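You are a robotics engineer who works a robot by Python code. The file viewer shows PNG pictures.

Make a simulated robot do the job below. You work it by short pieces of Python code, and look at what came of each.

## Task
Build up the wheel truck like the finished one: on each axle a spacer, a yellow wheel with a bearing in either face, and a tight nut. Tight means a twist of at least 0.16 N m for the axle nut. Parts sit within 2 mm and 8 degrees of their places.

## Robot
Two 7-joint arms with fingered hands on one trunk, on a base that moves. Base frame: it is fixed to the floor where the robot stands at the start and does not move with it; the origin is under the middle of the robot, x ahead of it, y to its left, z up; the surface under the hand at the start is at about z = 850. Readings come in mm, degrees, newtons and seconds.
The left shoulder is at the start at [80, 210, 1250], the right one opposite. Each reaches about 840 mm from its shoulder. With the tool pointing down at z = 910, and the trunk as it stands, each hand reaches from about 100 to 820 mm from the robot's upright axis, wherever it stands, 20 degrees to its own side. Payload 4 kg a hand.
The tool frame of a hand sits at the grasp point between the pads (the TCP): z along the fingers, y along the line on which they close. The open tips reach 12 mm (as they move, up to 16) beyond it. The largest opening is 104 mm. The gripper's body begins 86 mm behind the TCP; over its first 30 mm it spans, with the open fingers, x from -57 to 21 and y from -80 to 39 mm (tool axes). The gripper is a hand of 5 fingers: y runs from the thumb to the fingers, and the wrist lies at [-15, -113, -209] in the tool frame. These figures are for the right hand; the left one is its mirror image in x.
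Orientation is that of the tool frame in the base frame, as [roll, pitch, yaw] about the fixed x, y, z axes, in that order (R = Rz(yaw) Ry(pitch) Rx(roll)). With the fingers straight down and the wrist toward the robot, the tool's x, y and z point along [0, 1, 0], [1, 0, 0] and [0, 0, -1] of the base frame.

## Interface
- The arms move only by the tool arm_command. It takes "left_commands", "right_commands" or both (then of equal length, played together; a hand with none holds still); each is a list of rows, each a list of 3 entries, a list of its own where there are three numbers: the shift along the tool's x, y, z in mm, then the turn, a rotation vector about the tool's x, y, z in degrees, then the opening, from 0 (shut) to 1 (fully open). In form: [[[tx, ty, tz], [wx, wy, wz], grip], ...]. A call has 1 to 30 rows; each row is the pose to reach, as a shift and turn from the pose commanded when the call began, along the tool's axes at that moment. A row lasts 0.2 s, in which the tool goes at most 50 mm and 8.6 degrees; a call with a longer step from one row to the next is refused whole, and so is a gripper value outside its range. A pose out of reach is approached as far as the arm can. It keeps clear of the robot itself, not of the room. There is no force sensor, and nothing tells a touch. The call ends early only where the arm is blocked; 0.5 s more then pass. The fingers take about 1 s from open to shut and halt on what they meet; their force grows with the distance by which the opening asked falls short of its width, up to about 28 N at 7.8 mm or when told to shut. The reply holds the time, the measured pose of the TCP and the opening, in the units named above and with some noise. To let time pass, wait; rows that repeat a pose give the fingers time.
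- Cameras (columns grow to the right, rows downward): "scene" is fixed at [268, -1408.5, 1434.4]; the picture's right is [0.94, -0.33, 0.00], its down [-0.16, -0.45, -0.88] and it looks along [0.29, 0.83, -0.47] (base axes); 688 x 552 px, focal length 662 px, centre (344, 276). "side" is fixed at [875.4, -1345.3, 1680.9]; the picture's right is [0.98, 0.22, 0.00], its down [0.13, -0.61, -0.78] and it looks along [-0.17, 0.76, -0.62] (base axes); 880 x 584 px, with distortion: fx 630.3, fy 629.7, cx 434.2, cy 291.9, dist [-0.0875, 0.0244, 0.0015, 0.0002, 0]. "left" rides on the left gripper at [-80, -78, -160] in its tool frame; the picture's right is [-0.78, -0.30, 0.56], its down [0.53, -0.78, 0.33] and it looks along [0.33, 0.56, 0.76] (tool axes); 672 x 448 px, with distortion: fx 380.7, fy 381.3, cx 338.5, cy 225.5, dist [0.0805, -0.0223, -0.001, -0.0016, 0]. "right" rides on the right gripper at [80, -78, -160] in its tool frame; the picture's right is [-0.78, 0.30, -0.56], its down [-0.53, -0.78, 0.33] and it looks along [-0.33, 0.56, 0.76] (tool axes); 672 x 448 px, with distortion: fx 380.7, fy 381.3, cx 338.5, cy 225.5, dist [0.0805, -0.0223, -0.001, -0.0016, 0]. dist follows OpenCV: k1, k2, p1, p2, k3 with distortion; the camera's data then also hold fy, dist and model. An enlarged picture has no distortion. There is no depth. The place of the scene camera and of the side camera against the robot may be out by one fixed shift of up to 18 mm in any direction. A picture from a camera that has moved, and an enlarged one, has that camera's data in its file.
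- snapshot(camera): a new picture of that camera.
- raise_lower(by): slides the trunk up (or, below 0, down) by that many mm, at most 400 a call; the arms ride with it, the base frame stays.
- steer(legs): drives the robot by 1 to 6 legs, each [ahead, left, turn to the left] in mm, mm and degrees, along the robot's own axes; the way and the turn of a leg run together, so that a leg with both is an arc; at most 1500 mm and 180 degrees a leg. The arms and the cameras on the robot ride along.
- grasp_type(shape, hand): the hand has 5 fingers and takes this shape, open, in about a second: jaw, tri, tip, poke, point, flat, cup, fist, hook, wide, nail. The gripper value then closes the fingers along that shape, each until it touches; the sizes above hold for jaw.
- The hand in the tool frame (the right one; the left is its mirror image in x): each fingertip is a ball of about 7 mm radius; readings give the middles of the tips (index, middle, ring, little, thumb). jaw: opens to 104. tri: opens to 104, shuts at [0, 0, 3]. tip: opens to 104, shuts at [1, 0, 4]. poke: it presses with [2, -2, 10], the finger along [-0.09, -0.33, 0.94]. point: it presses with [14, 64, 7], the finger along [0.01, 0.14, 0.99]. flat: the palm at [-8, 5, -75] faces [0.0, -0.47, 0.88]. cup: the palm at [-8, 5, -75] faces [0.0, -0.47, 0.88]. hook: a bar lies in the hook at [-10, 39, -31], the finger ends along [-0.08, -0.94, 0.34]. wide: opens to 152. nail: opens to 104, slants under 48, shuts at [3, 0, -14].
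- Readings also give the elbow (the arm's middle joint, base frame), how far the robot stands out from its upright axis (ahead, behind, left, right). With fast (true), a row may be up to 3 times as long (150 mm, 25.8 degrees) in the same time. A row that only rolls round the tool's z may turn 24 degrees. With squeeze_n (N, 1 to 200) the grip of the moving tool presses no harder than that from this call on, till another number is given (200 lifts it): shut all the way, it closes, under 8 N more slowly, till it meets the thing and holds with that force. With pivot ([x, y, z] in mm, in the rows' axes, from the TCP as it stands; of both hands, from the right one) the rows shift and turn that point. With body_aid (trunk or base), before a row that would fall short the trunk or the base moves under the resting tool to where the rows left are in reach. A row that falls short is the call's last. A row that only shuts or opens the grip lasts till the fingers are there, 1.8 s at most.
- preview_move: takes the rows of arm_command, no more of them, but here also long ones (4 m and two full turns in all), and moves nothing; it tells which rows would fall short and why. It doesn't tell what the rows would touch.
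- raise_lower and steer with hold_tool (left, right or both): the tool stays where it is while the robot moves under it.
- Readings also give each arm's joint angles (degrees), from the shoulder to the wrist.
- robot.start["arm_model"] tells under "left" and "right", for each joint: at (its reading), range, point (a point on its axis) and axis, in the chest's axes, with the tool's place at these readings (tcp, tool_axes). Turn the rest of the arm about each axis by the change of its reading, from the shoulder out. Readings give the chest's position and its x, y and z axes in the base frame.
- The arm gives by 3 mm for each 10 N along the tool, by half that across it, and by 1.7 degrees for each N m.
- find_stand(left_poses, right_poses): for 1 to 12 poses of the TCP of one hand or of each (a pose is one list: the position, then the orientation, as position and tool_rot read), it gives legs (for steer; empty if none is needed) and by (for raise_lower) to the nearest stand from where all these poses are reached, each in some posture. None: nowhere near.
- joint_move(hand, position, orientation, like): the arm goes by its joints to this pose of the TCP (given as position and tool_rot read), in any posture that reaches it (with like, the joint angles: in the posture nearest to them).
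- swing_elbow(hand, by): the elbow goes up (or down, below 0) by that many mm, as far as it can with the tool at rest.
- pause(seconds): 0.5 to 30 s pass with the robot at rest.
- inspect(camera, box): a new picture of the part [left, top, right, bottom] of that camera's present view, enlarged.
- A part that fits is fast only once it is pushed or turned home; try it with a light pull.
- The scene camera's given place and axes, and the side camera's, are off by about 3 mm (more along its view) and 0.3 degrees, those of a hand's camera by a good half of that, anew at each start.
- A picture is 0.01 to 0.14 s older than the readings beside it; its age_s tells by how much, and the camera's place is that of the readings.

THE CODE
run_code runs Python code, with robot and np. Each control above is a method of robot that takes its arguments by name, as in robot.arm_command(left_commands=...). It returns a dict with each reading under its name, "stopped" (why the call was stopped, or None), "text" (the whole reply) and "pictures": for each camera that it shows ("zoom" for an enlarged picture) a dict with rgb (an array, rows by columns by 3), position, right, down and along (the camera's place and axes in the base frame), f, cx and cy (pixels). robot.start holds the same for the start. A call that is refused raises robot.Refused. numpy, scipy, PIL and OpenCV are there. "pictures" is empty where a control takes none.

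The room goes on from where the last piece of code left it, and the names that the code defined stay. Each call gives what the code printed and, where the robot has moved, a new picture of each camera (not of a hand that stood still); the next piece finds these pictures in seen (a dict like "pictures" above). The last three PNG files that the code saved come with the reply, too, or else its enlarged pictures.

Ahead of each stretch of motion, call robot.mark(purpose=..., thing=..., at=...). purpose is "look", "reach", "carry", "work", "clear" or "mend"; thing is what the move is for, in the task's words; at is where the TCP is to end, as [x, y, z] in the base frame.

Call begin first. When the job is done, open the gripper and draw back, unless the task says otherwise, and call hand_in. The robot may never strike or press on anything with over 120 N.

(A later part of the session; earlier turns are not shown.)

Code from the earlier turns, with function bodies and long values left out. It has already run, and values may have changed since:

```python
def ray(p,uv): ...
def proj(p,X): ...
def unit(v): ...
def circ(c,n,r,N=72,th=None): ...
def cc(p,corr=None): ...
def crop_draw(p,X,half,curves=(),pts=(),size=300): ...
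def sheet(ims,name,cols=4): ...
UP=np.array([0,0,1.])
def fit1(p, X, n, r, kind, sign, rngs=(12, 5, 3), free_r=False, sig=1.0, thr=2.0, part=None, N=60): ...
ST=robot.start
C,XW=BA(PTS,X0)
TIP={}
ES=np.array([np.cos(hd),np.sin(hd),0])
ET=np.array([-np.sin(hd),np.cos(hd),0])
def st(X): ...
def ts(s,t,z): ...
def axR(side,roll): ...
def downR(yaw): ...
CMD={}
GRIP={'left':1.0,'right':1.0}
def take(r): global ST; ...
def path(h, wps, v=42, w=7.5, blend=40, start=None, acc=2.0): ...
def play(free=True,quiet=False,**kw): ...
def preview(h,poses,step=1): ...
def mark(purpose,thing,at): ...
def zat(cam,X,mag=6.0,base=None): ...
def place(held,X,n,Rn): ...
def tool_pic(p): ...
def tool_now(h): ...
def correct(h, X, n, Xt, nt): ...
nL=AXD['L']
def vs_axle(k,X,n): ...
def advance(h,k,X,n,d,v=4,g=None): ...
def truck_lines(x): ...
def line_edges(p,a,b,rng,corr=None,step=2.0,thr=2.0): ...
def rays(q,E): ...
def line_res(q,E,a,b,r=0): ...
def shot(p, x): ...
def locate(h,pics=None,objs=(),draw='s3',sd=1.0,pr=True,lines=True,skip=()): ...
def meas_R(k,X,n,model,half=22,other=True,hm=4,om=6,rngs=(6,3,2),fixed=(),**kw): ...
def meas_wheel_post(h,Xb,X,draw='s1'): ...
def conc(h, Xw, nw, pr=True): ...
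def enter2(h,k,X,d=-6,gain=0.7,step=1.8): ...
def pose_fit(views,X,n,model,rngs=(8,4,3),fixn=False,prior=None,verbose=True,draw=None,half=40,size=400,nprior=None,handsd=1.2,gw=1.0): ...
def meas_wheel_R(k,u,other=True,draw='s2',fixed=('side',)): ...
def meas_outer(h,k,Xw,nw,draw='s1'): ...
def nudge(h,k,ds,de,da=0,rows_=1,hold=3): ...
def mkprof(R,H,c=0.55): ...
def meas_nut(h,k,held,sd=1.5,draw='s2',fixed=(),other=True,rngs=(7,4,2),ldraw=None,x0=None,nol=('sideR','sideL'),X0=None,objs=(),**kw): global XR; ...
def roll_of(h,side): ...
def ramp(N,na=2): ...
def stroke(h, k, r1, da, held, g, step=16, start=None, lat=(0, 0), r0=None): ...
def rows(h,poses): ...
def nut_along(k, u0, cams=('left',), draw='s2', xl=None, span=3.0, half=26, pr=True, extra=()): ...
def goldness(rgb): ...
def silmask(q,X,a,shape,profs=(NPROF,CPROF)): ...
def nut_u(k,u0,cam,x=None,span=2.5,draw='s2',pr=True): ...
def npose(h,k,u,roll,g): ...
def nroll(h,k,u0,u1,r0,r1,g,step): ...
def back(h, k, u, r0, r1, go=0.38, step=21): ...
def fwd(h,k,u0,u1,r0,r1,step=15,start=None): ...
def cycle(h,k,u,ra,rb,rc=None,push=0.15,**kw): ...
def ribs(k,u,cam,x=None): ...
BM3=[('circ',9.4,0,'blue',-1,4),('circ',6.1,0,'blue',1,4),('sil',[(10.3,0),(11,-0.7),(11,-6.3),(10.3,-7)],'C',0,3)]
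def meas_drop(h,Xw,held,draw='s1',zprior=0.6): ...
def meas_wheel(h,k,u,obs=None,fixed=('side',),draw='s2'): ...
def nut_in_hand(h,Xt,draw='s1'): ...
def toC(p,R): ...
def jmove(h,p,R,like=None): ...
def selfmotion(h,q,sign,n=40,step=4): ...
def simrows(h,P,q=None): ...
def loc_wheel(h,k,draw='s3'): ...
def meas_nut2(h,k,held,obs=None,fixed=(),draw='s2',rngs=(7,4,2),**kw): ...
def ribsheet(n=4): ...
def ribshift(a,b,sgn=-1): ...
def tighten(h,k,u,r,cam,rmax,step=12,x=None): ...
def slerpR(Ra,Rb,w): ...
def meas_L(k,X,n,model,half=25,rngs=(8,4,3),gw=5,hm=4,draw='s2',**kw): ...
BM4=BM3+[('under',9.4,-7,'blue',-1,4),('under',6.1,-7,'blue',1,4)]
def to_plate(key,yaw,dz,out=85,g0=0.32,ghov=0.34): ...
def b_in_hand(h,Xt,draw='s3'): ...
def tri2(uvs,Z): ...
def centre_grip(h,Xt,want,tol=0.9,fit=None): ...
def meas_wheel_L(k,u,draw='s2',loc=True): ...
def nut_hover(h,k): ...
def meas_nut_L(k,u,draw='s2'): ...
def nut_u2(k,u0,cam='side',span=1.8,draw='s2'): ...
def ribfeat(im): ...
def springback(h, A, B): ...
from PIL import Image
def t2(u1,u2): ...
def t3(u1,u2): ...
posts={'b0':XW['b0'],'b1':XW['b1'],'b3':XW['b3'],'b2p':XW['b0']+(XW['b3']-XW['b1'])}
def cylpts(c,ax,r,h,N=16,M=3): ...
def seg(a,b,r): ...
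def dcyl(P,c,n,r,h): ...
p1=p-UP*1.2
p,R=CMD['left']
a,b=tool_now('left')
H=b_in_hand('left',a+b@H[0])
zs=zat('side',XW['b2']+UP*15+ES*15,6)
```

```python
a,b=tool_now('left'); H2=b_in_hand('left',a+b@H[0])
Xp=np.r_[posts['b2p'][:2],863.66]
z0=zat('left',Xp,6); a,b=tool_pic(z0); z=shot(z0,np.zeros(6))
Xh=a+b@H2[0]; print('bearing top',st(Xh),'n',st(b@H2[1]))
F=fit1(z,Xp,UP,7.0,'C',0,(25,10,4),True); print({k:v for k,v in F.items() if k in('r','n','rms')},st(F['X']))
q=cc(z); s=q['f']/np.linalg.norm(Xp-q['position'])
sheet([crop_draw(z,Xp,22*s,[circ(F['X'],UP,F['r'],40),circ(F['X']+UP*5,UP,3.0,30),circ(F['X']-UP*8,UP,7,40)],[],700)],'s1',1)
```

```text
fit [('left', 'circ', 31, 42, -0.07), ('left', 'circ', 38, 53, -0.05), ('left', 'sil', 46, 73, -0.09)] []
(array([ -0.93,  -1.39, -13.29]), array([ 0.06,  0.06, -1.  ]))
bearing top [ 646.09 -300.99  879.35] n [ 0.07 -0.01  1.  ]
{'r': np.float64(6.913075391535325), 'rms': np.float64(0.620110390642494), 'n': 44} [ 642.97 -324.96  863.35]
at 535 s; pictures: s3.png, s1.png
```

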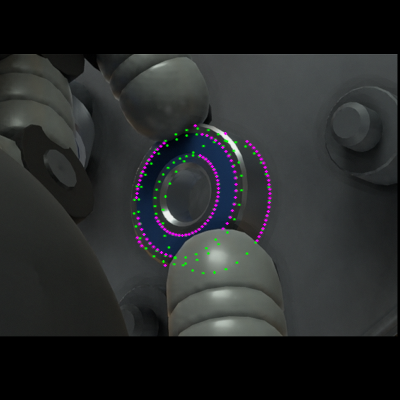

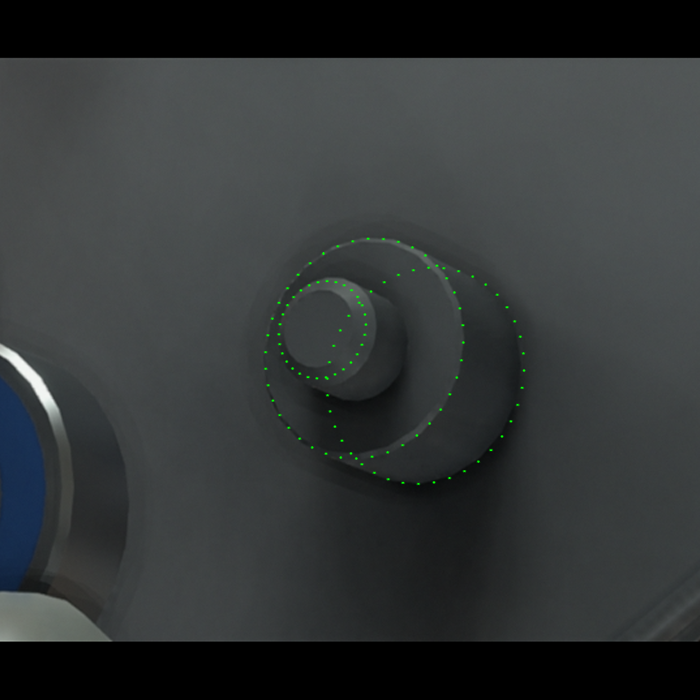

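```python
Xpost=F['X'].copy(); o,dr=ray(q,proj(q,Xpost)); Xpost=o+dr*(863.66-o[2])/dr[2]; print(st(Xpost))
p1,R1=correct('left',Xh,b@H2[1],Xpost+UP*15.2,UP)
mark('carry','bearing',p1)
play(left=path('left',[(p1,R1,0.0)],v=7,w=2,acc=1.5)+[(p1,R1,0.0)],free=False)
PM=[('sil',[(7,0),(7,-8)],'C',0,2),('circ',6.9,0,'C',0,2)]
def over_post(Xpost,H,draw='s1'):
    z0=zat('left',Xpost+UP*5,4); a,b=tool_pic(z0); z=shot(z0,np.zeros(6)); q=cc(z)
    Xs,ns=pose_fit([z],a+b@H[0],b@H[1],BM3,rngs=(6,4,2),gw=8,prior=UP*0.3,verbose=False)
    print('bearing in hand',b.T@(Xs-a),b.T@ns,'top',st(Xs),'bottom',st(Xs-ns*7),'n',st(ns))
    s=q['f']/np.linalg.norm(Xpost-q['position'])
    sheet([crop_draw(z,Xpost+UP*5,30*s,[circ(Xpost,UP,7,40),circ(Xpost-UP*8,UP,7,40),circ(Xs,ns,9.4,40),circ(Xs-ns*6.3,ns,11,40)],[],800)],draw,1)
    return Xs,ns,z,(a,b)
Xs,ns,z,(a,b)=over_post(Xpost,H2)
```

```text
[ 642.8  -325.05  863.66]
left t=536.6 st=[ 644.76 -324.45  866.3 ] dev_tool=[-0.38 -1.31 -0.6 ] rot=[ 0.11  0.19 -0.2 ] open=15.9 q=[-80.  41.  24.  60. -49. -74.  53.] chestz=1251.1
bearing in hand [ -1.12  -1.45 -13.84] [ 0.06 -0.01 -1.  ] top [ 642.92 -325.75  878.94] bottom [ 643.43 -325.82  871.95] n [-0.07  0.01  1.  ]
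at 537 s; pictures: scene, left, side, s1.png
```

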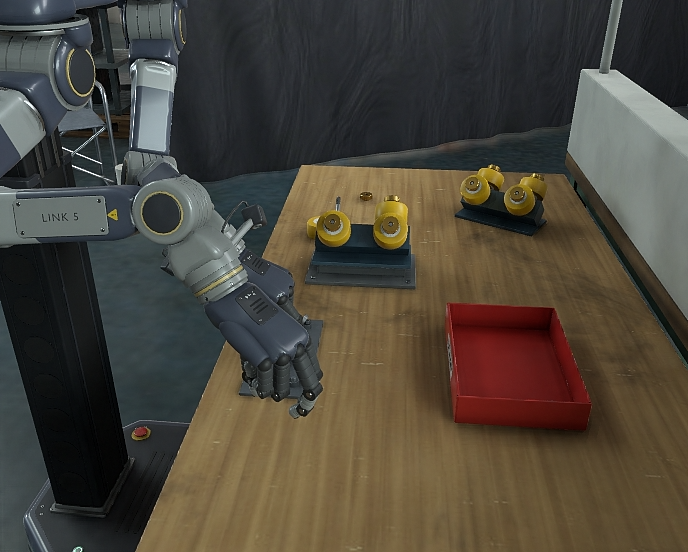

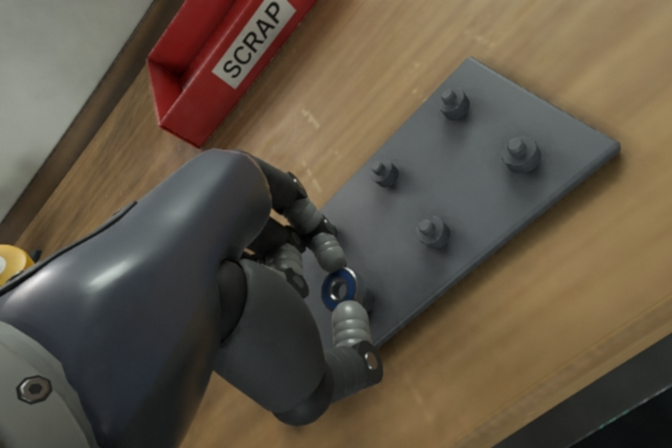

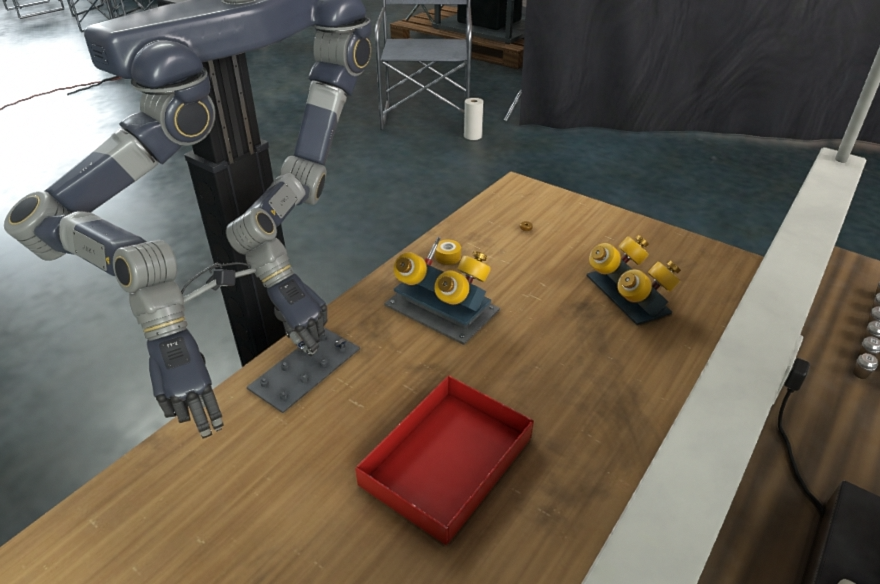

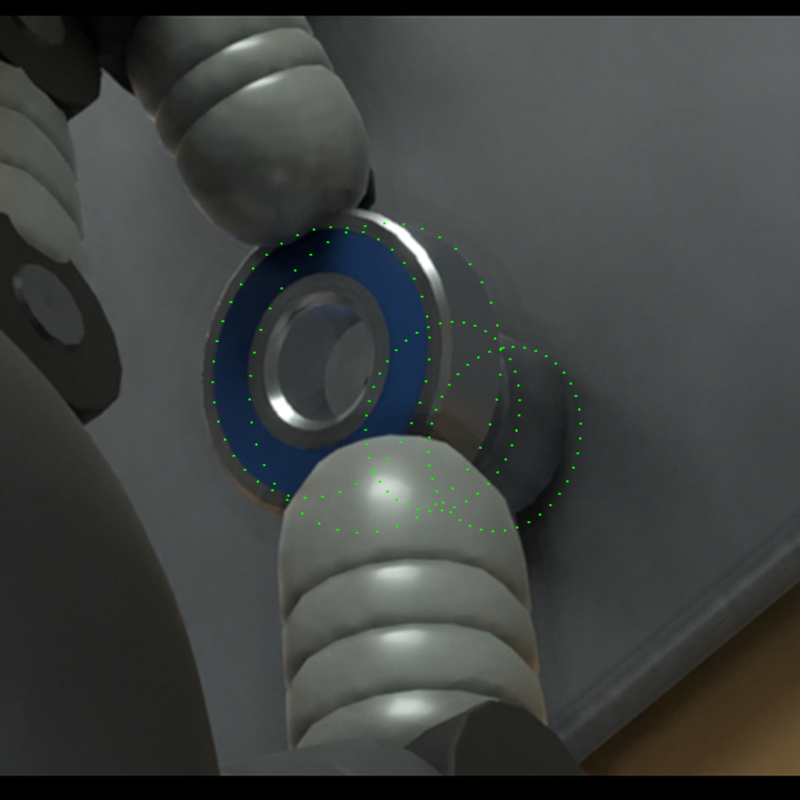

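```python
zs=zat('side',Xpost+UP*5,6); qs=cc(zs); s=qs['f']/np.linalg.norm(Xpost-qs['position'])
PX=lambda i,j: np.r_[posts['b2p'][:2],863.66]+ES*50*i-ET*50*j
im1=crop_draw(zs,Xpost+UP*5,30*s,[circ(PX(0,0),UP,7,30),circ(PX(0,0)-UP*8,UP,7,30),circ(Xs,ns,9.4,30),circ(Xs-ns*6.3,ns,11,30)],[],700)
ims=[im1]; res=[]
for (i,j) in [(0,1),(1,1),(0,2),(1,2)]:
    z0=zat('left',PX(i,j),6); z=shot(z0,np.zeros(6)); a0,b0=tool_pic(z0); q=cc(z)
    F=fit1(z,PX(i,j),UP,7.0,'C',0,(25,10,4),True); o,dr=ray(q,proj(q,F['X'])); res.append((PX(i,j),unit(dr),o,a0)); print((i,j),st(o+dr*(863.66-o[2])/dr[2])-st(PX(i,j)),round(F['r'],2),F['n'],round(F['rms'],2),st(a0-a))
    ims.append(crop_draw(z,PX(i,j),14*q['f']/np.linalg.norm(PX(i,j)-q['position']),[circ(F['X'],UP,F['r'],30)],[],350))
sheet([im1],'s1',1); sheet(ims[1:],'s2',4)
A=np.zeros((3,3));B=np.zeros(3)
for X_,d_,o_,a0 in res:
    M=np.eye(3)-np.outer(d_,d_); A+=M; B+=M@(X_-(o_-a0+a))
A[2,2]+=0.05; sh=np.linalg.solve(A,B); print('cam shift',st(sh),'bearing bottom vs post',st(Xs-ns*7+sh-PX(0,0)))
```

```text
(0, 1) [ 0.69 -0.35  0.  ] 6.82 47 0.74 [0. 0. 0.]
(1, 1) [ 0.54 -0.3   0.  ] 6.79 42 0.82 [0. 0. 0.]
(0, 2) [ 0.64 -0.08  0.  ] 6.77 48 1.61 [0. 0. 0.]
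(1, 2) [ 0.94 -0.07  0.  ] 6.66 36 0.47 [0. 0. 0.]
cam shift [-0.94  0.2   0.3 ] bearing bottom vs post [-0.69 -1.3   8.59]
at 537 s; pictures: s1.png, s2.png
```

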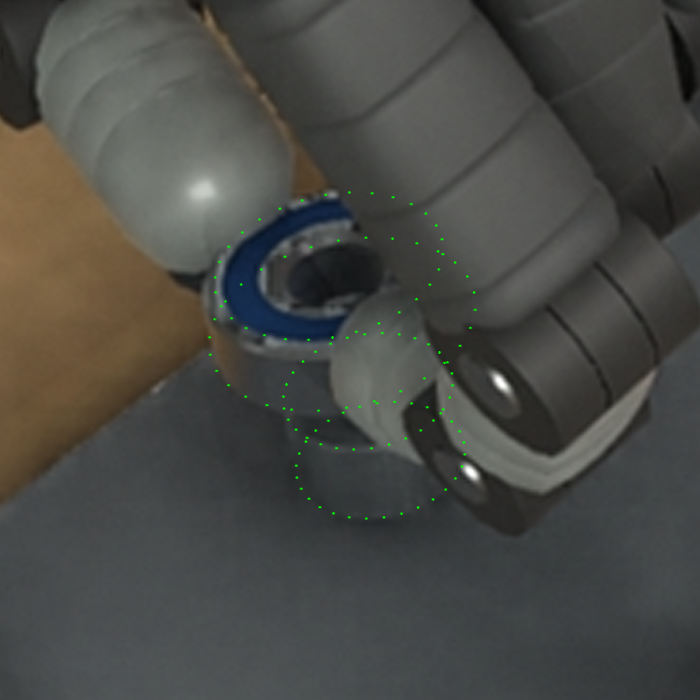

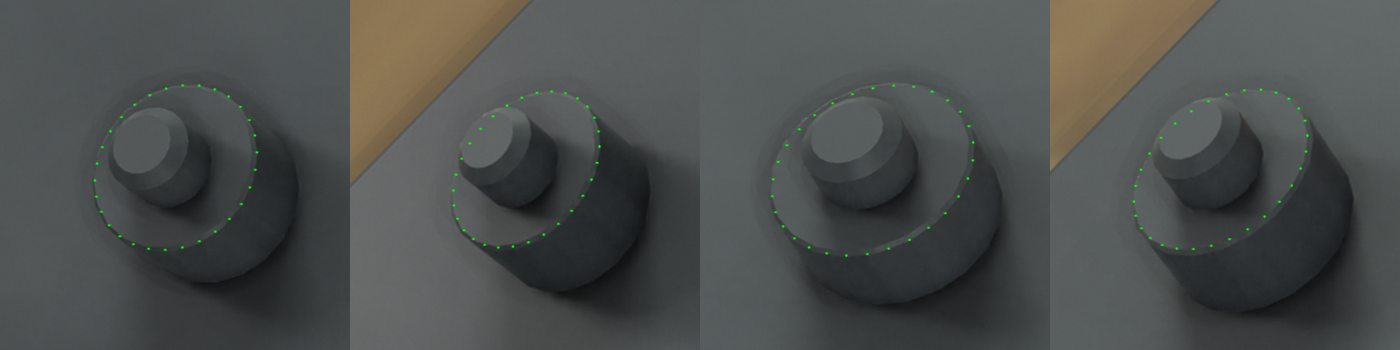

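```python
Xb=Xs-ns*7+sh
nmid=unit(ns*0.8+UP*0.2)
p1,R1=correct('left',Xb,nmid,PX(0,0)+UP*6.8,UP); p2=p1-UP*5.6
mark('carry','bearing',p2)
p,R=CMD['left']
play(left=[((p+p1)/2,slerpR(R,R1,.6),0),(p1,R1,0),(p1-UP*0.8,R1,0),(p1-UP*2.2,R1,0),(p1-UP*3.8,R1,0),(p2,R1,0),(p2,R1,0)],free=False)
H3=(b.T@(Xs-a),b.T@ns)
Xs,ns,z,(a,b)=over_post(PX(0,0),H3)
zs=zat('side',Xpost+UP*5,6); qs=cc(zs); s=qs['f']/np.linalg.norm(Xpost-qs['position'])
sheet([crop_draw(zs,Xpost+UP*5,30*s,[circ(PX(0,0)+UP*7,UP,9.4,30)],[],700)],'s2',1)
```

```text
left t=538.2 st=[ 645.53 -322.02  859.3 ] dev_tool=[ 0.77 -1.08 -1.04] rot=[ 0.04 -0.01  0.1 ] open=15.6 q=[-79.  41.  25.  58. -47. -74.  51.] chestz=1251.0
bearing in hand [ -1.5   -1.85 -14.17] [ 0.15 -0.02 -0.99] top [ 642.88 -324.53  873.52] bottom [ 642.92 -325.23  866.56] n [-0.    0.1   0.99]
at 538 s; pictures: scene, left, side, s1.png, s2.png
```

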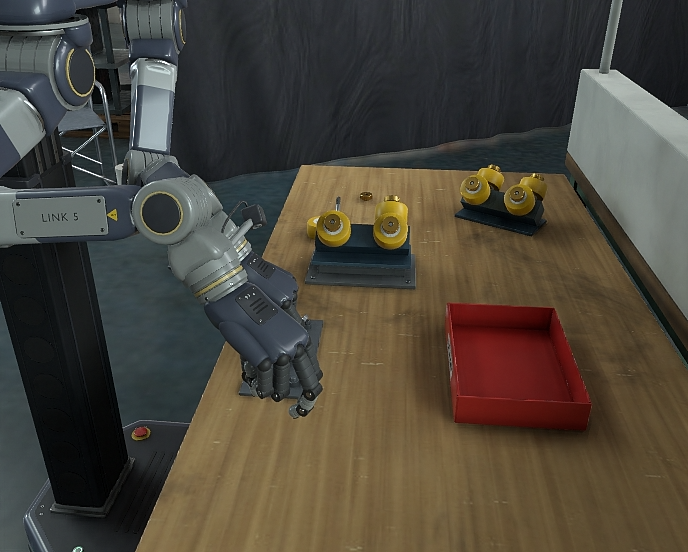

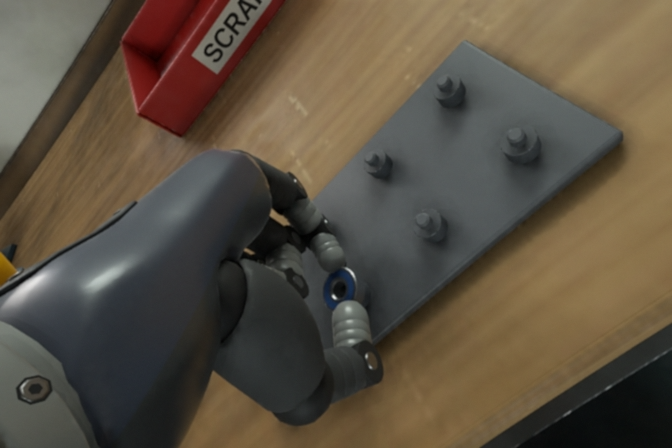

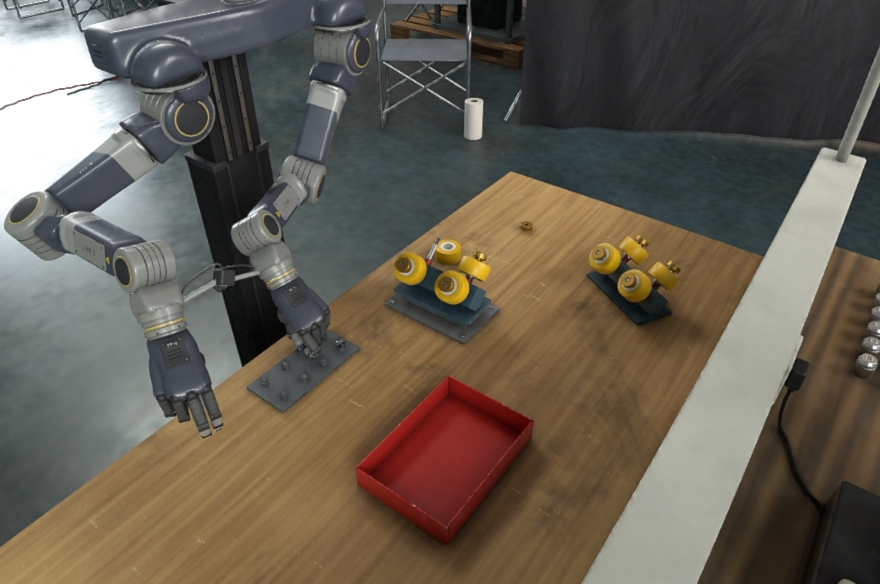

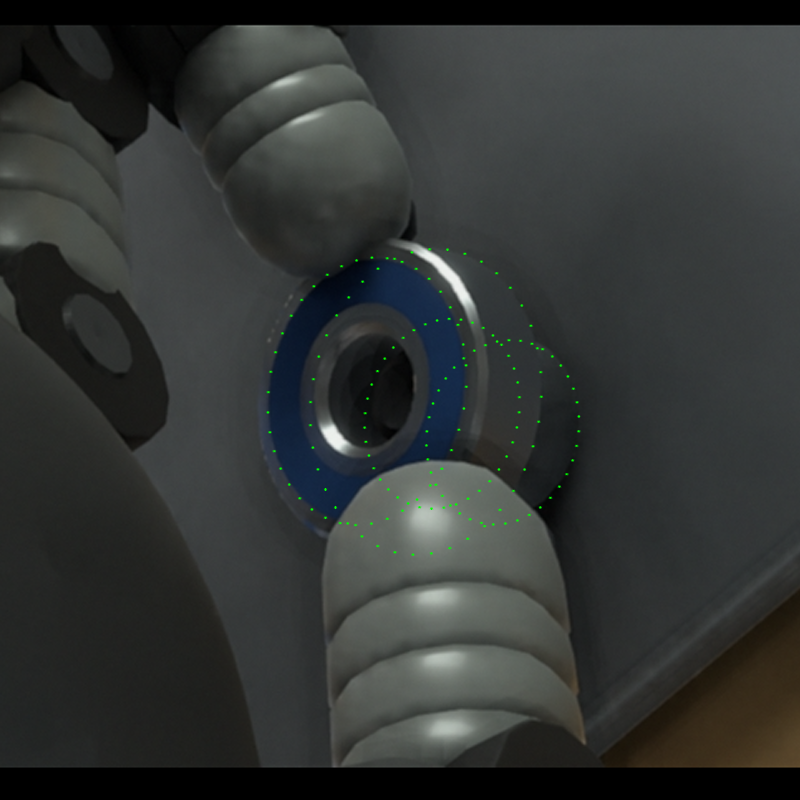

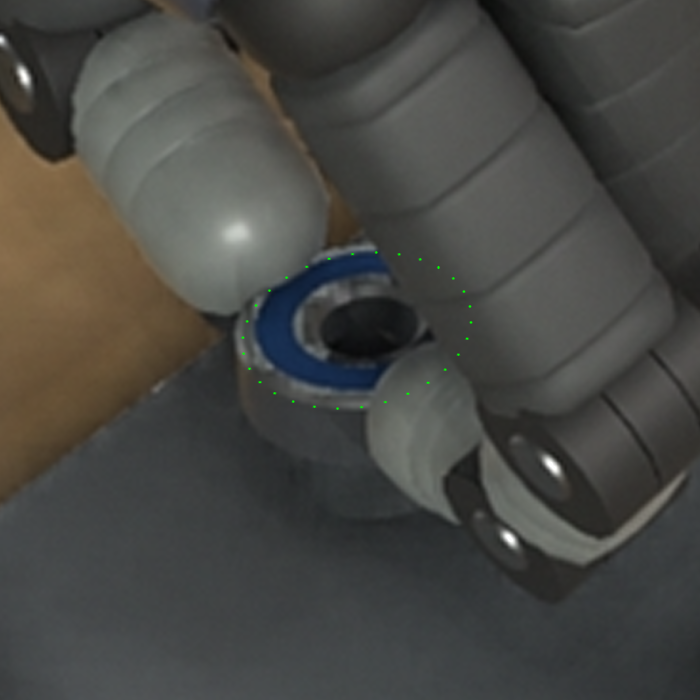

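```python
p,R=CMD['left']; p1=p-UP*1.5
mark('carry','bearing',p1)
play(left=[(p-UP*0.8,R,0),(p1,R,0),(p1,R,0.0),(p1,R,0.32)],free=False)
z0=zat('left',PX(0,0)+UP*7,5); a,b=tool_pic(z0); H=b_in_hand('left',PX(0,0)+UP*7); print(st(a+b@H[0]),st(b@H[1]))
```

```text
left t=540.3 st=[ 645.05 -322.67  857.3 ] dev_tool=[ 0.02 -1.44 -0.58] rot=[ 0.04 -0.11 -0.  ] open=32.6 q=[-79.  41.  25.  58. -47. -74.  51.] chestz=1251.1
fit [('left', 'circ', 60, 60, -0.1), ('left', 'circ', 60, 60, -0.03), ('left', 'sil', 73, 82, -0.05)] []
(array([ -1.3 ,  -1.52, -15.06]), array([ 0.05,  0.  , -1.  ]))
[ 643.13 -324.45  872.05] [-0.01 -0.01  1.  ]
at 540 s; pictures: scene, left, side, s3.png
```

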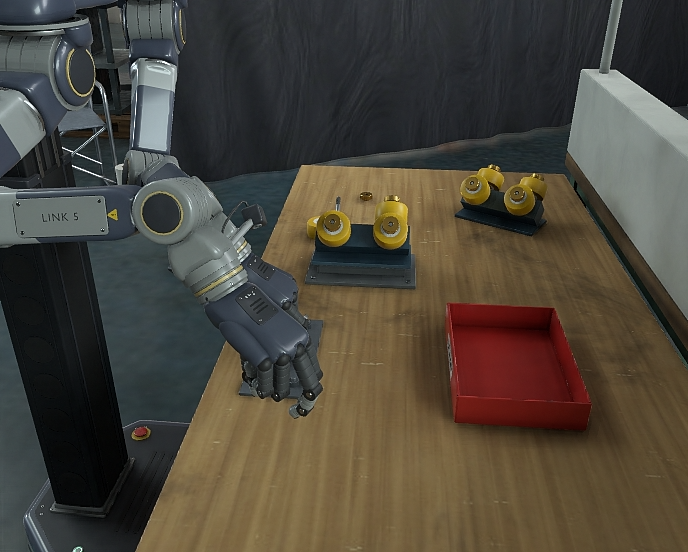

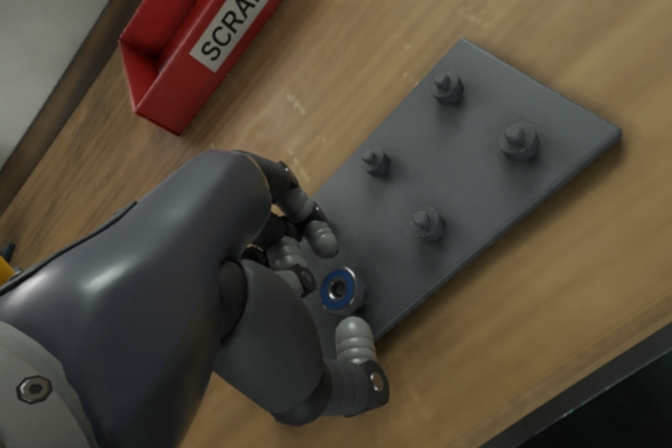

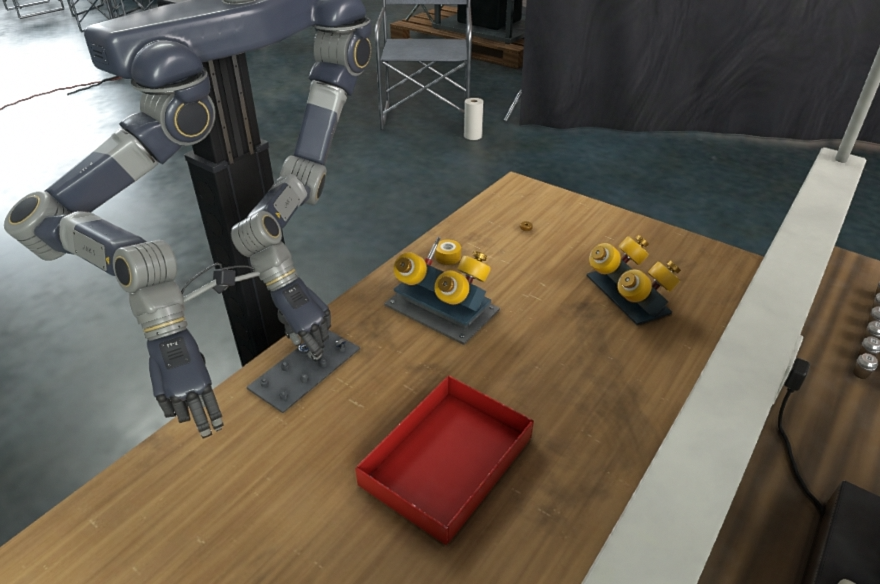

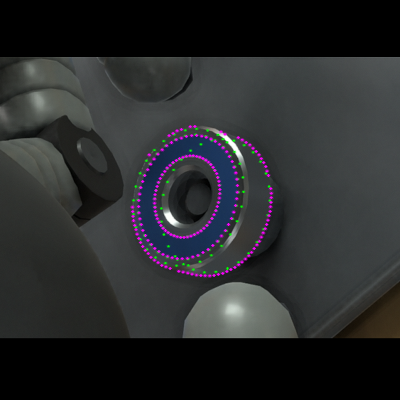

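```python
XW['b2']=PX(0,0)+UP*7
p,R=CMD['left']; Xrel=p+R@H[0]; RB=downR(-10); gB=Xrel+UP*0.6-RB[:,1]*0.8
mark('reach','bearing',gB)
play(left=path('left',[(p+UP*14,R,0.36),(gB+UP*22,RB,0.5)],v=10,w=2,blend=5,acc=1.5),free=False)
r=take(robot.grasp_type(shape='tri',hand='left')); GRIP['left']=1.0
play(left=[(gB+UP*d,RB,g) for d,g in ((21,0.75),(19,0.55),(16,0.4),(11,0.32),(6,0.32),(2,0.32),(0,0.32),(0,0.32))],free=False)
print(ST['left_fingertips'])
H=b_in_hand('left',XW['b2'])
```

```text
left t=541.7 st=[ 642.44 -323.19  896.5 ] dev_tool=[ 1.17 -1.48 -2.23] rot=[-0.2  -0.1  -0.12] open=52.3 q=[-80.  42.  25.  65. -44. -78.  47.] chestz=1251.0
left t=544.9 st=[ 643.53 -323.91  873.7 ] dev_tool=[ 0.65 -0.29 -1.42] rot=[-0.2   0.   -0.12] open=33.5 q=[-80.  40.  25.  63. -44. -75.  50.] chestz=1251.1
[[-9.0, 23.1, 4.0], [7.6, 23.6, 3.8], [24.5, -8.4, -57.0], [36.4, -8.4, -62.3], [0.1, -24.2, 2.5]]
fit [('left', 'circ', 60, 60, -0.09), ('left', 'circ', 60, 60, -0.02), ('left', 'sil', 82, 87, -0.08)] []
(array([-0.35,  0.5 ,  0.71]), array([-0.  ,  0.01, -1.  ]))
at 545 s; pictures: scene, left, side, s3.png
```

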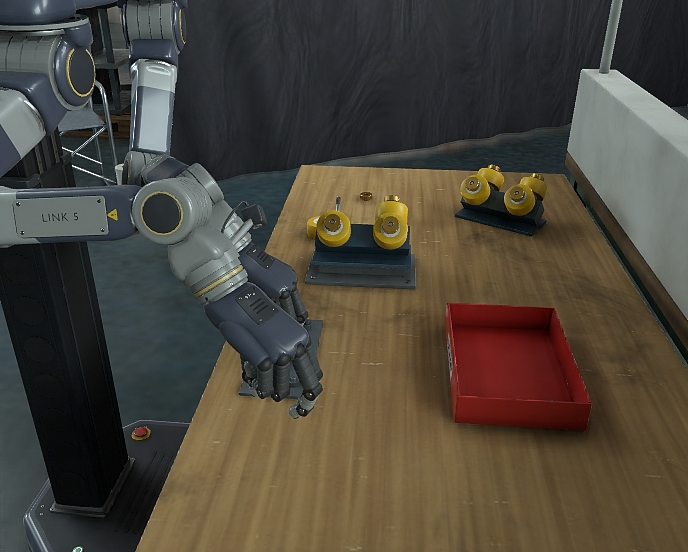

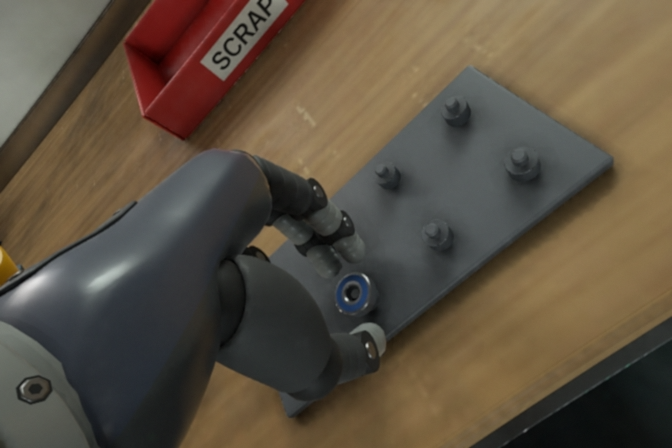

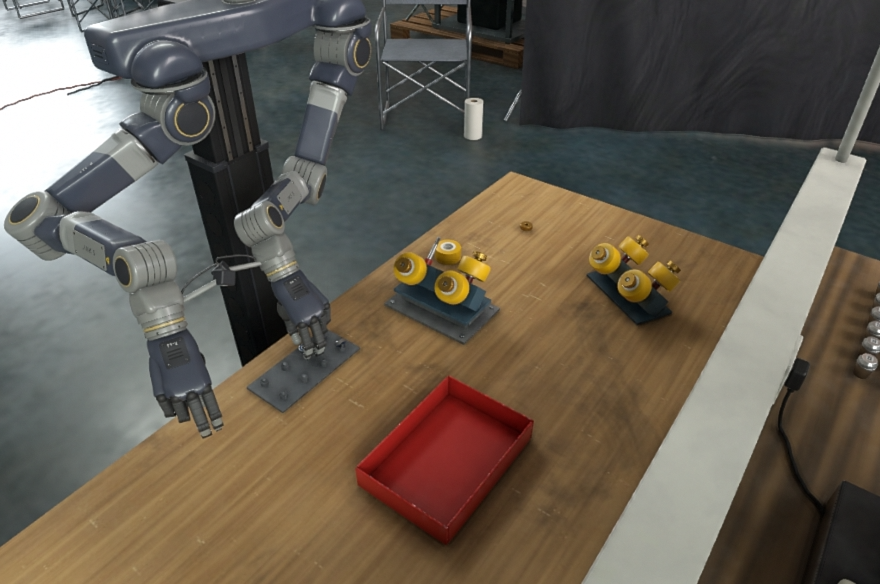

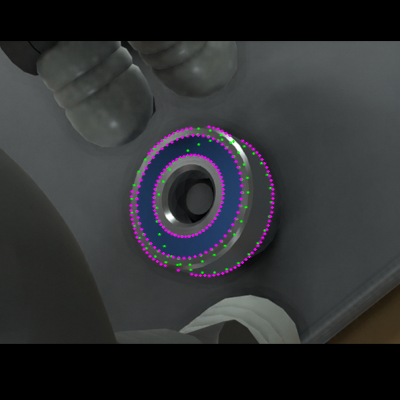

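```python
p,R=CMD['left']; p1=p-UP*0.3
mark('reach','bearing',p1)
play(left=[(p1,R,0.32),(p1,R,0.0)],free=False,squeeze_n=10); print(ST['left_fingertips'])
mark('carry','bearing',p1+UP*12)
play(left=[(p1+UP*d,R,0.0) for d in (1,2.5,4.5,7,10,12)],free=False); print(ST['left_fingertips'])
a,b=tool_now('left'); HB=b_in_hand('left',a+b@H[0])
```

```text
left t=546.4 st=[ 643.44 -323.95  873.7 ] dev_tool=[ 0.6  -0.37 -1.72] rot=[-0.2   0.   -0.12] open=17.2 q=[-80.  40.  25.  63. -44. -75.  50.] chestz=1251.0
[[-9.5, 13.8, 4.1], [9.2, 12.8, 4.4], [24.2, -7.1, -58.8], [36.1, -8.2, -64.4], [-0.4, -16.4, 1.5]]
left t=547.9 st=[ 642.22 -324.17  885.1 ] dev_tool=[ 0.17 -1.53 -1.13] rot=[-0.2  -0.1  -0.12] open=16.0 q=[-80.  41.  25.  64. -44. -77.  48.] chestz=1251.1
[[-8.6, 12.8, 5.1], [8.9, 11.9, 3.0], [24.3, -4.4, -66.4], [36.3, -5.0, -70.9], [-0.2, -15.8, 3.1]]
fit [('left', 'circ', 49, 51, -0.09), ('left', 'circ', 60, 60, -0.02), ('left', 'sil', 37, 52, -0.07)] []
(array([-1.33, -0.92,  0.66]), array([-0.02,  0.01, -1.  ]))
at 548 s; pictures: scene, left, side, s3.png
```

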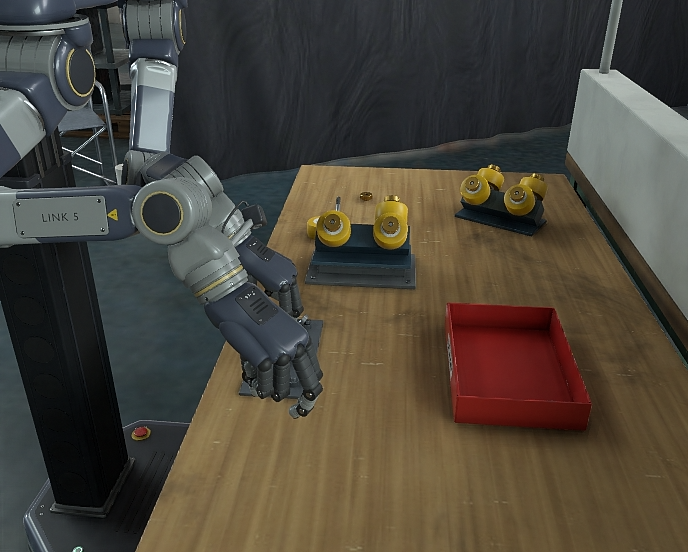

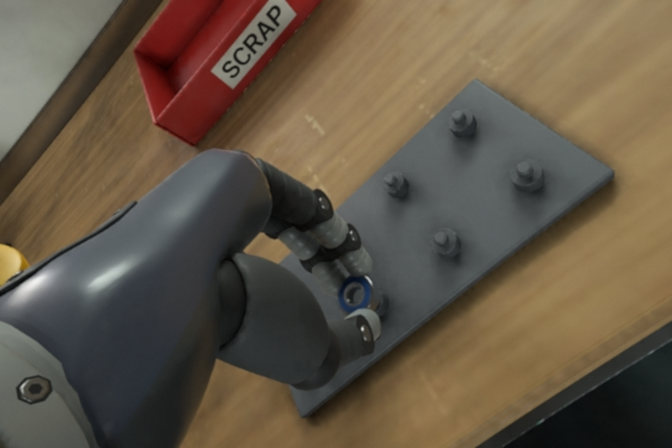

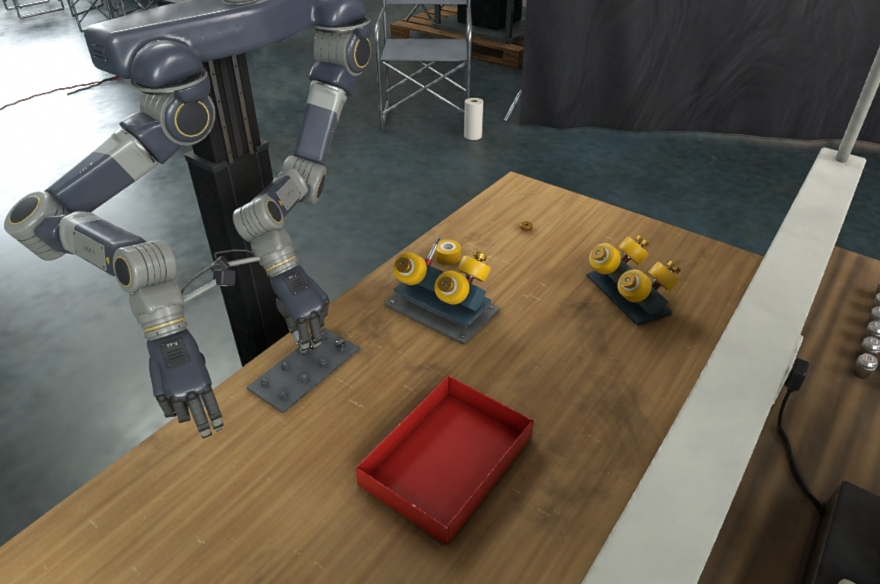

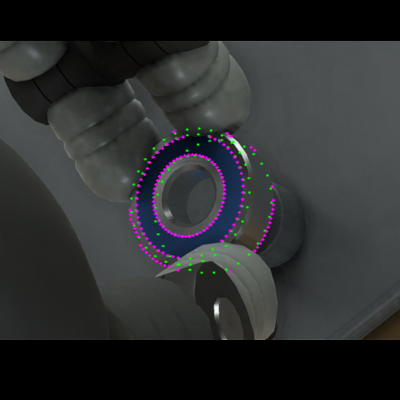

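```python
k='L1'; pl,Rl=CMD['left']; HBn=(HB[0],np.array([-0.01,0.005,-1.]))
ps,Rs=place(HBn,TIP[k]+nL*14,nL,axR('L',0)); print(st(ps),st(nL),st(TIP['R1']),st(TIP['L2']))
P=path('left',[(pl+UP*40,Rl,0),(ts(660,-235,1035),Rl,0),(ts(st(ps)[0],25,1062),slerpR(Rl,Rs,.85),0),(ps+nL*42,Rs,0),(ps,Rs,0)],blend=[20,60,40,15])
print(len(P)); S=simrows('left',P)
for (p_,R_,g),(q_,e_,el) in zip(P,S): print(st(p_),np.round(q_),np.round(e_,1),np.round(el))
preview('left',P);
```

```text
[718.45  10.51 981.73] [-0.    0.71  0.71] [ 717.73 -117.92  972.3 ] [817.67  -0.67 972.31]
15
[ 643.7  -324.6   893.84] [-79.  42.  25.  64. -44. -77.  48.] 0.0 [ 375.  -50. 1018.]
[ 644.28 -321.41  923.04] [-79.  44.  24.  67. -44. -81.  44.] 0.0 [ 376.  -56. 1023.]
[ 648.43 -298.62  956.17] [-79.  44.  25.  75. -43. -86.  39.] 0.0 [ 377.  -56. 1022.]
[ 653.05 -273.22  987.64] [-78.  44.  25.  82. -43. -91.  33.] 0.0 [ 380.  -56. 1023.]
[ 658.59 -244.36 1015.61] [-77.  44.  26.  89. -42. -96.  27.] 0.0 [ 384.  -56. 1024.]
[ 665.99 -209.   1033.99] [-75.  43.  28.  98. -39. -98.  22.] 0.0 [ 388.  -49. 1019.]
[ 674.59 -170.09 1041.74] [-73.  40.  32. 107. -33. -99.  18.] 0.0 [ 391.  -37. 1010.]
[ 683.47 -130.59 1045.84] [ -70.   37.   38.  115.  -25. -100.   15.] 0.0 [ 395.  -24. 1002.]
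[ 692.35  -91.09 1049.94] [ -65.   35.   44.  120.  -15. -101.   11.] 0.0 [404. -15. 998.]
[ 701.23  -51.58 1054.05] [ -59.   35.   51.  123.   -5. -104.    6.] 0.0 [417. -10. 998.]
[ 710.11  -12.07 1058.1 ] [ -52.   36.   58.  123.    4. -107.    1.] 0.0 [ 439.   -6. 1002.]
[ 717.68   25.35 1049.03] [ -46.   35.   66.  121.   15. -109.   -2.] 0.0 [ 453.    4. 1002.]
[ 718.45   36.14 1011.25] [ -50.   29.   78.  117.   25. -102.   -4.] 0.0 [424.  17. 986.]
[718.45  17.48 988.7 ] [-60.  24.  84. 116.  27. -95.  -3.] 0.0 [393.  21. 977.]
[718.45  10.51 981.73] [-64.  23.  86. 115.  28. -92.  -2.] 0.0 [383.  23. 975.]
every row is in reach
left fingertips at the last pose, as now bent (base frame): [[668.0, -297.0, 986.0], [672.0, -285.0, 974.0], [681.0, -223.0, 1011.0], [686.0, -212.0, 1006.0], [644.0, -279.0, 980.0]]
at 548 s; pictures: scene, side
```

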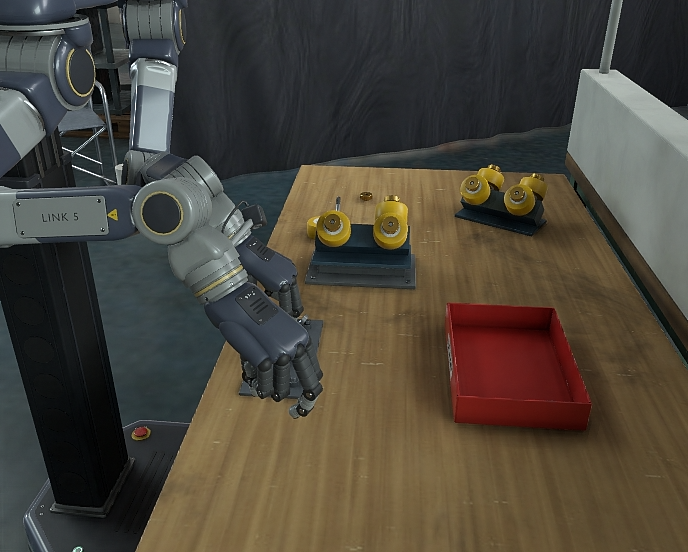

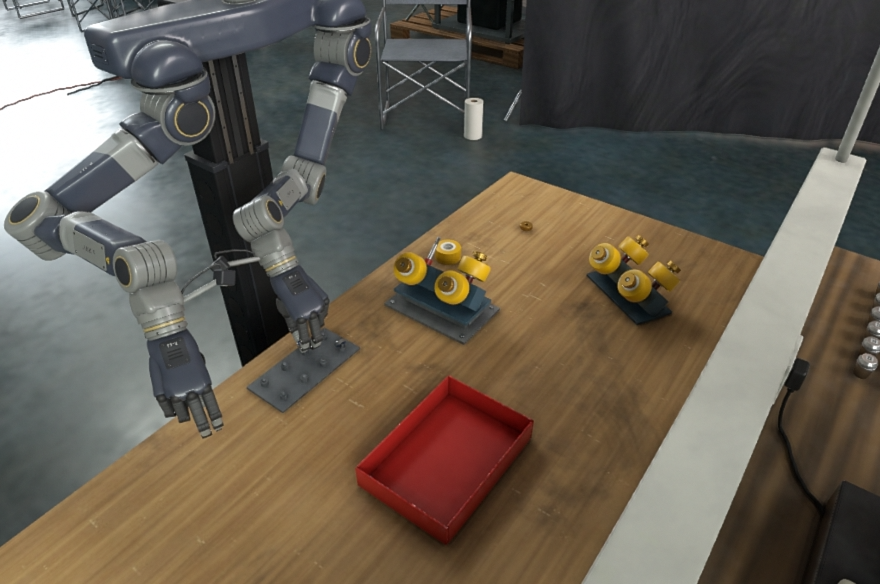

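```python
mark('carry','bearing',ps)
play(left=P+[P[-1]])
p,R=tool_now('left'); X,n=meas_L(k,p+R@HBn[0],R@HBn[1],BM4,rngs=(12,6,3)); vs_axle(k,X,n); vs_axle(k,X-n*7,n)
```

```text
left t=551.4 st=[719.23  14.1  983.7 ] dev_tool=[ 1.12  0.8  -3.93] rot=[-0.03  0.27 -0.01] open=15.0 q=[-64.  26.  88. 116.  26. -94.  -5.] chestz=1250.8
fit [('scene', 'sil', 67, 86, -0.02), ('scene', 'under', 60, 60, -0.09), ('scene', 'under', 60, 60, 0.01), ('side', 'sil', 49, 79, -0.08), ('left', 'circ', 48, 52, -0.1), ('left', 'circ', 60, 60, 0.02), ('left', 'sil', 40, 82, -0.09)] [[-1.34  1.73  1.26]]
vs cmd [ 0.4  -0.39  2.46] [-0.02  0.03 -1.  ]
L1 off s,e,along [ 1.05  2.38 15.05] tilt [ 1.38 -0.55]
L1 off s,e,along [0.88 2.44 8.05] tilt [ 1.38 -0.55]
at 551 s; pictures: scene, left, side, s2.png
```

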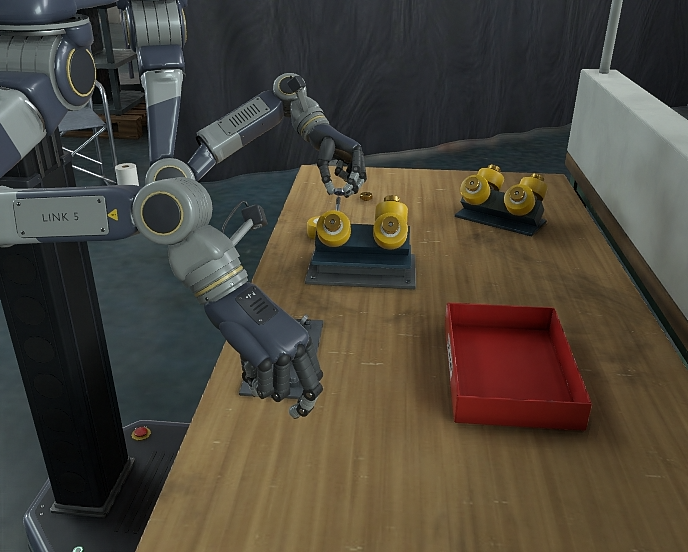

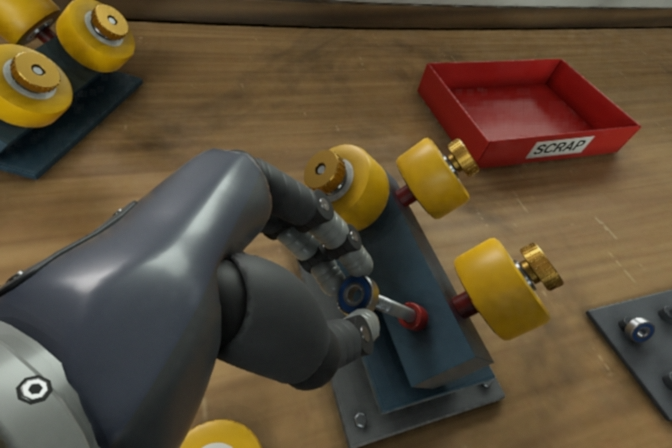

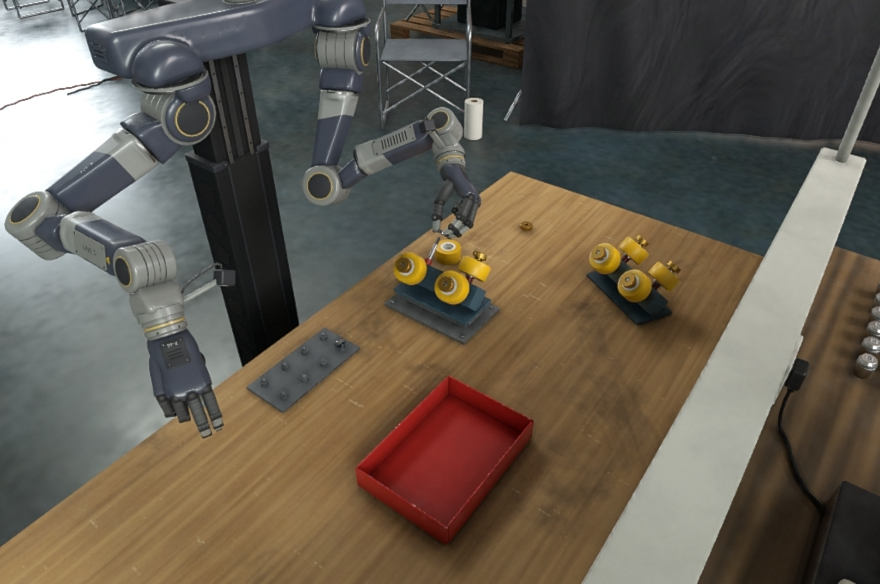

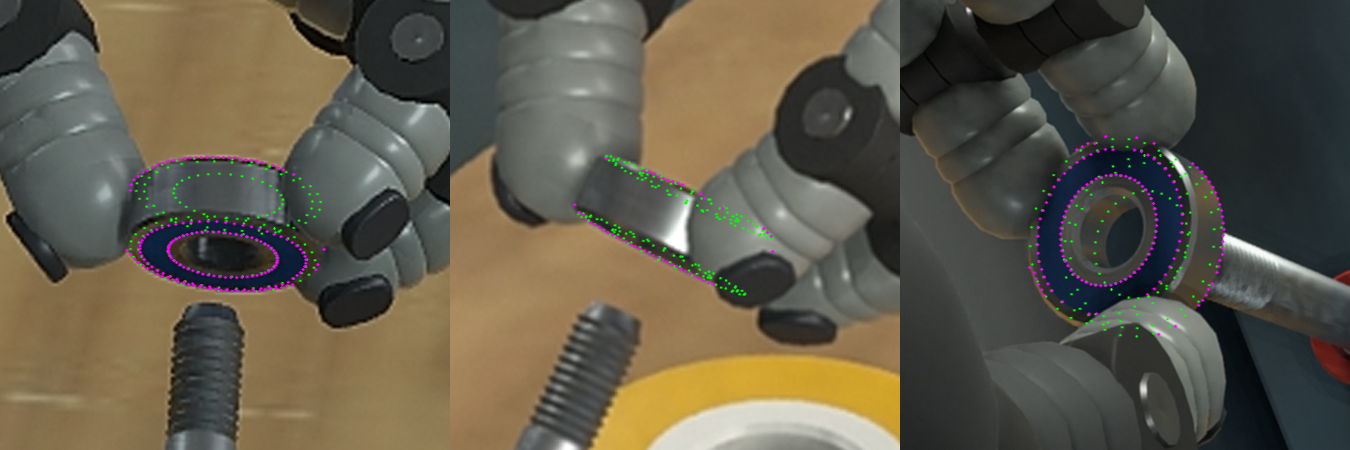

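```python
Xb=X-n*7; v=Xb-TIP[k]; lat=v-nL*(v@nL)
P=advance('left',k,Xb-lat*0.3,unit(n+nL*0.3),1.8,v=3,g=0.0)
mark('carry','bearing',P[-1][0])
play(left=P+[P[-1]],free=False)
X,n=meas_L(k,TIP[k]+nL*8.8,nL,BM4,rngs=(10,5,3)); vs_axle(k,X-n*7,n)
```

```text
left t=552.7 st=[716.46   7.81 979.  ] dev_tool=[ 1.   -1.72  0.41] rot=[ 0.09  0.09 -0.11] open=15.0 q=[-69.  25.  92. 116.  27. -91.  -4.] chestz=1250.8
fit [('scene', 'sil', 56, 88, -0.03), ('scene', 'under', 49, 53, -0.09), ('scene', 'under', 48, 48, -0.03), ('side', 'sil', 42, 78, -0.07), ('left', 'circ', 44, 47, -0.11), ('left', 'circ', 60, 60, 0.02), ('left', 'sil', 32, 80, -0.09)] [[-0.49  0.84  1.42]]
vs cmd [-0.51 -1.83  3.79] [-0.02  0.04 -1.  ]
L1 off s,e,along [-1.22 -0.16  0.46] tilt [ 0.89 -0.42]
at 553 s; pictures: scene, left, side, s2.png
```

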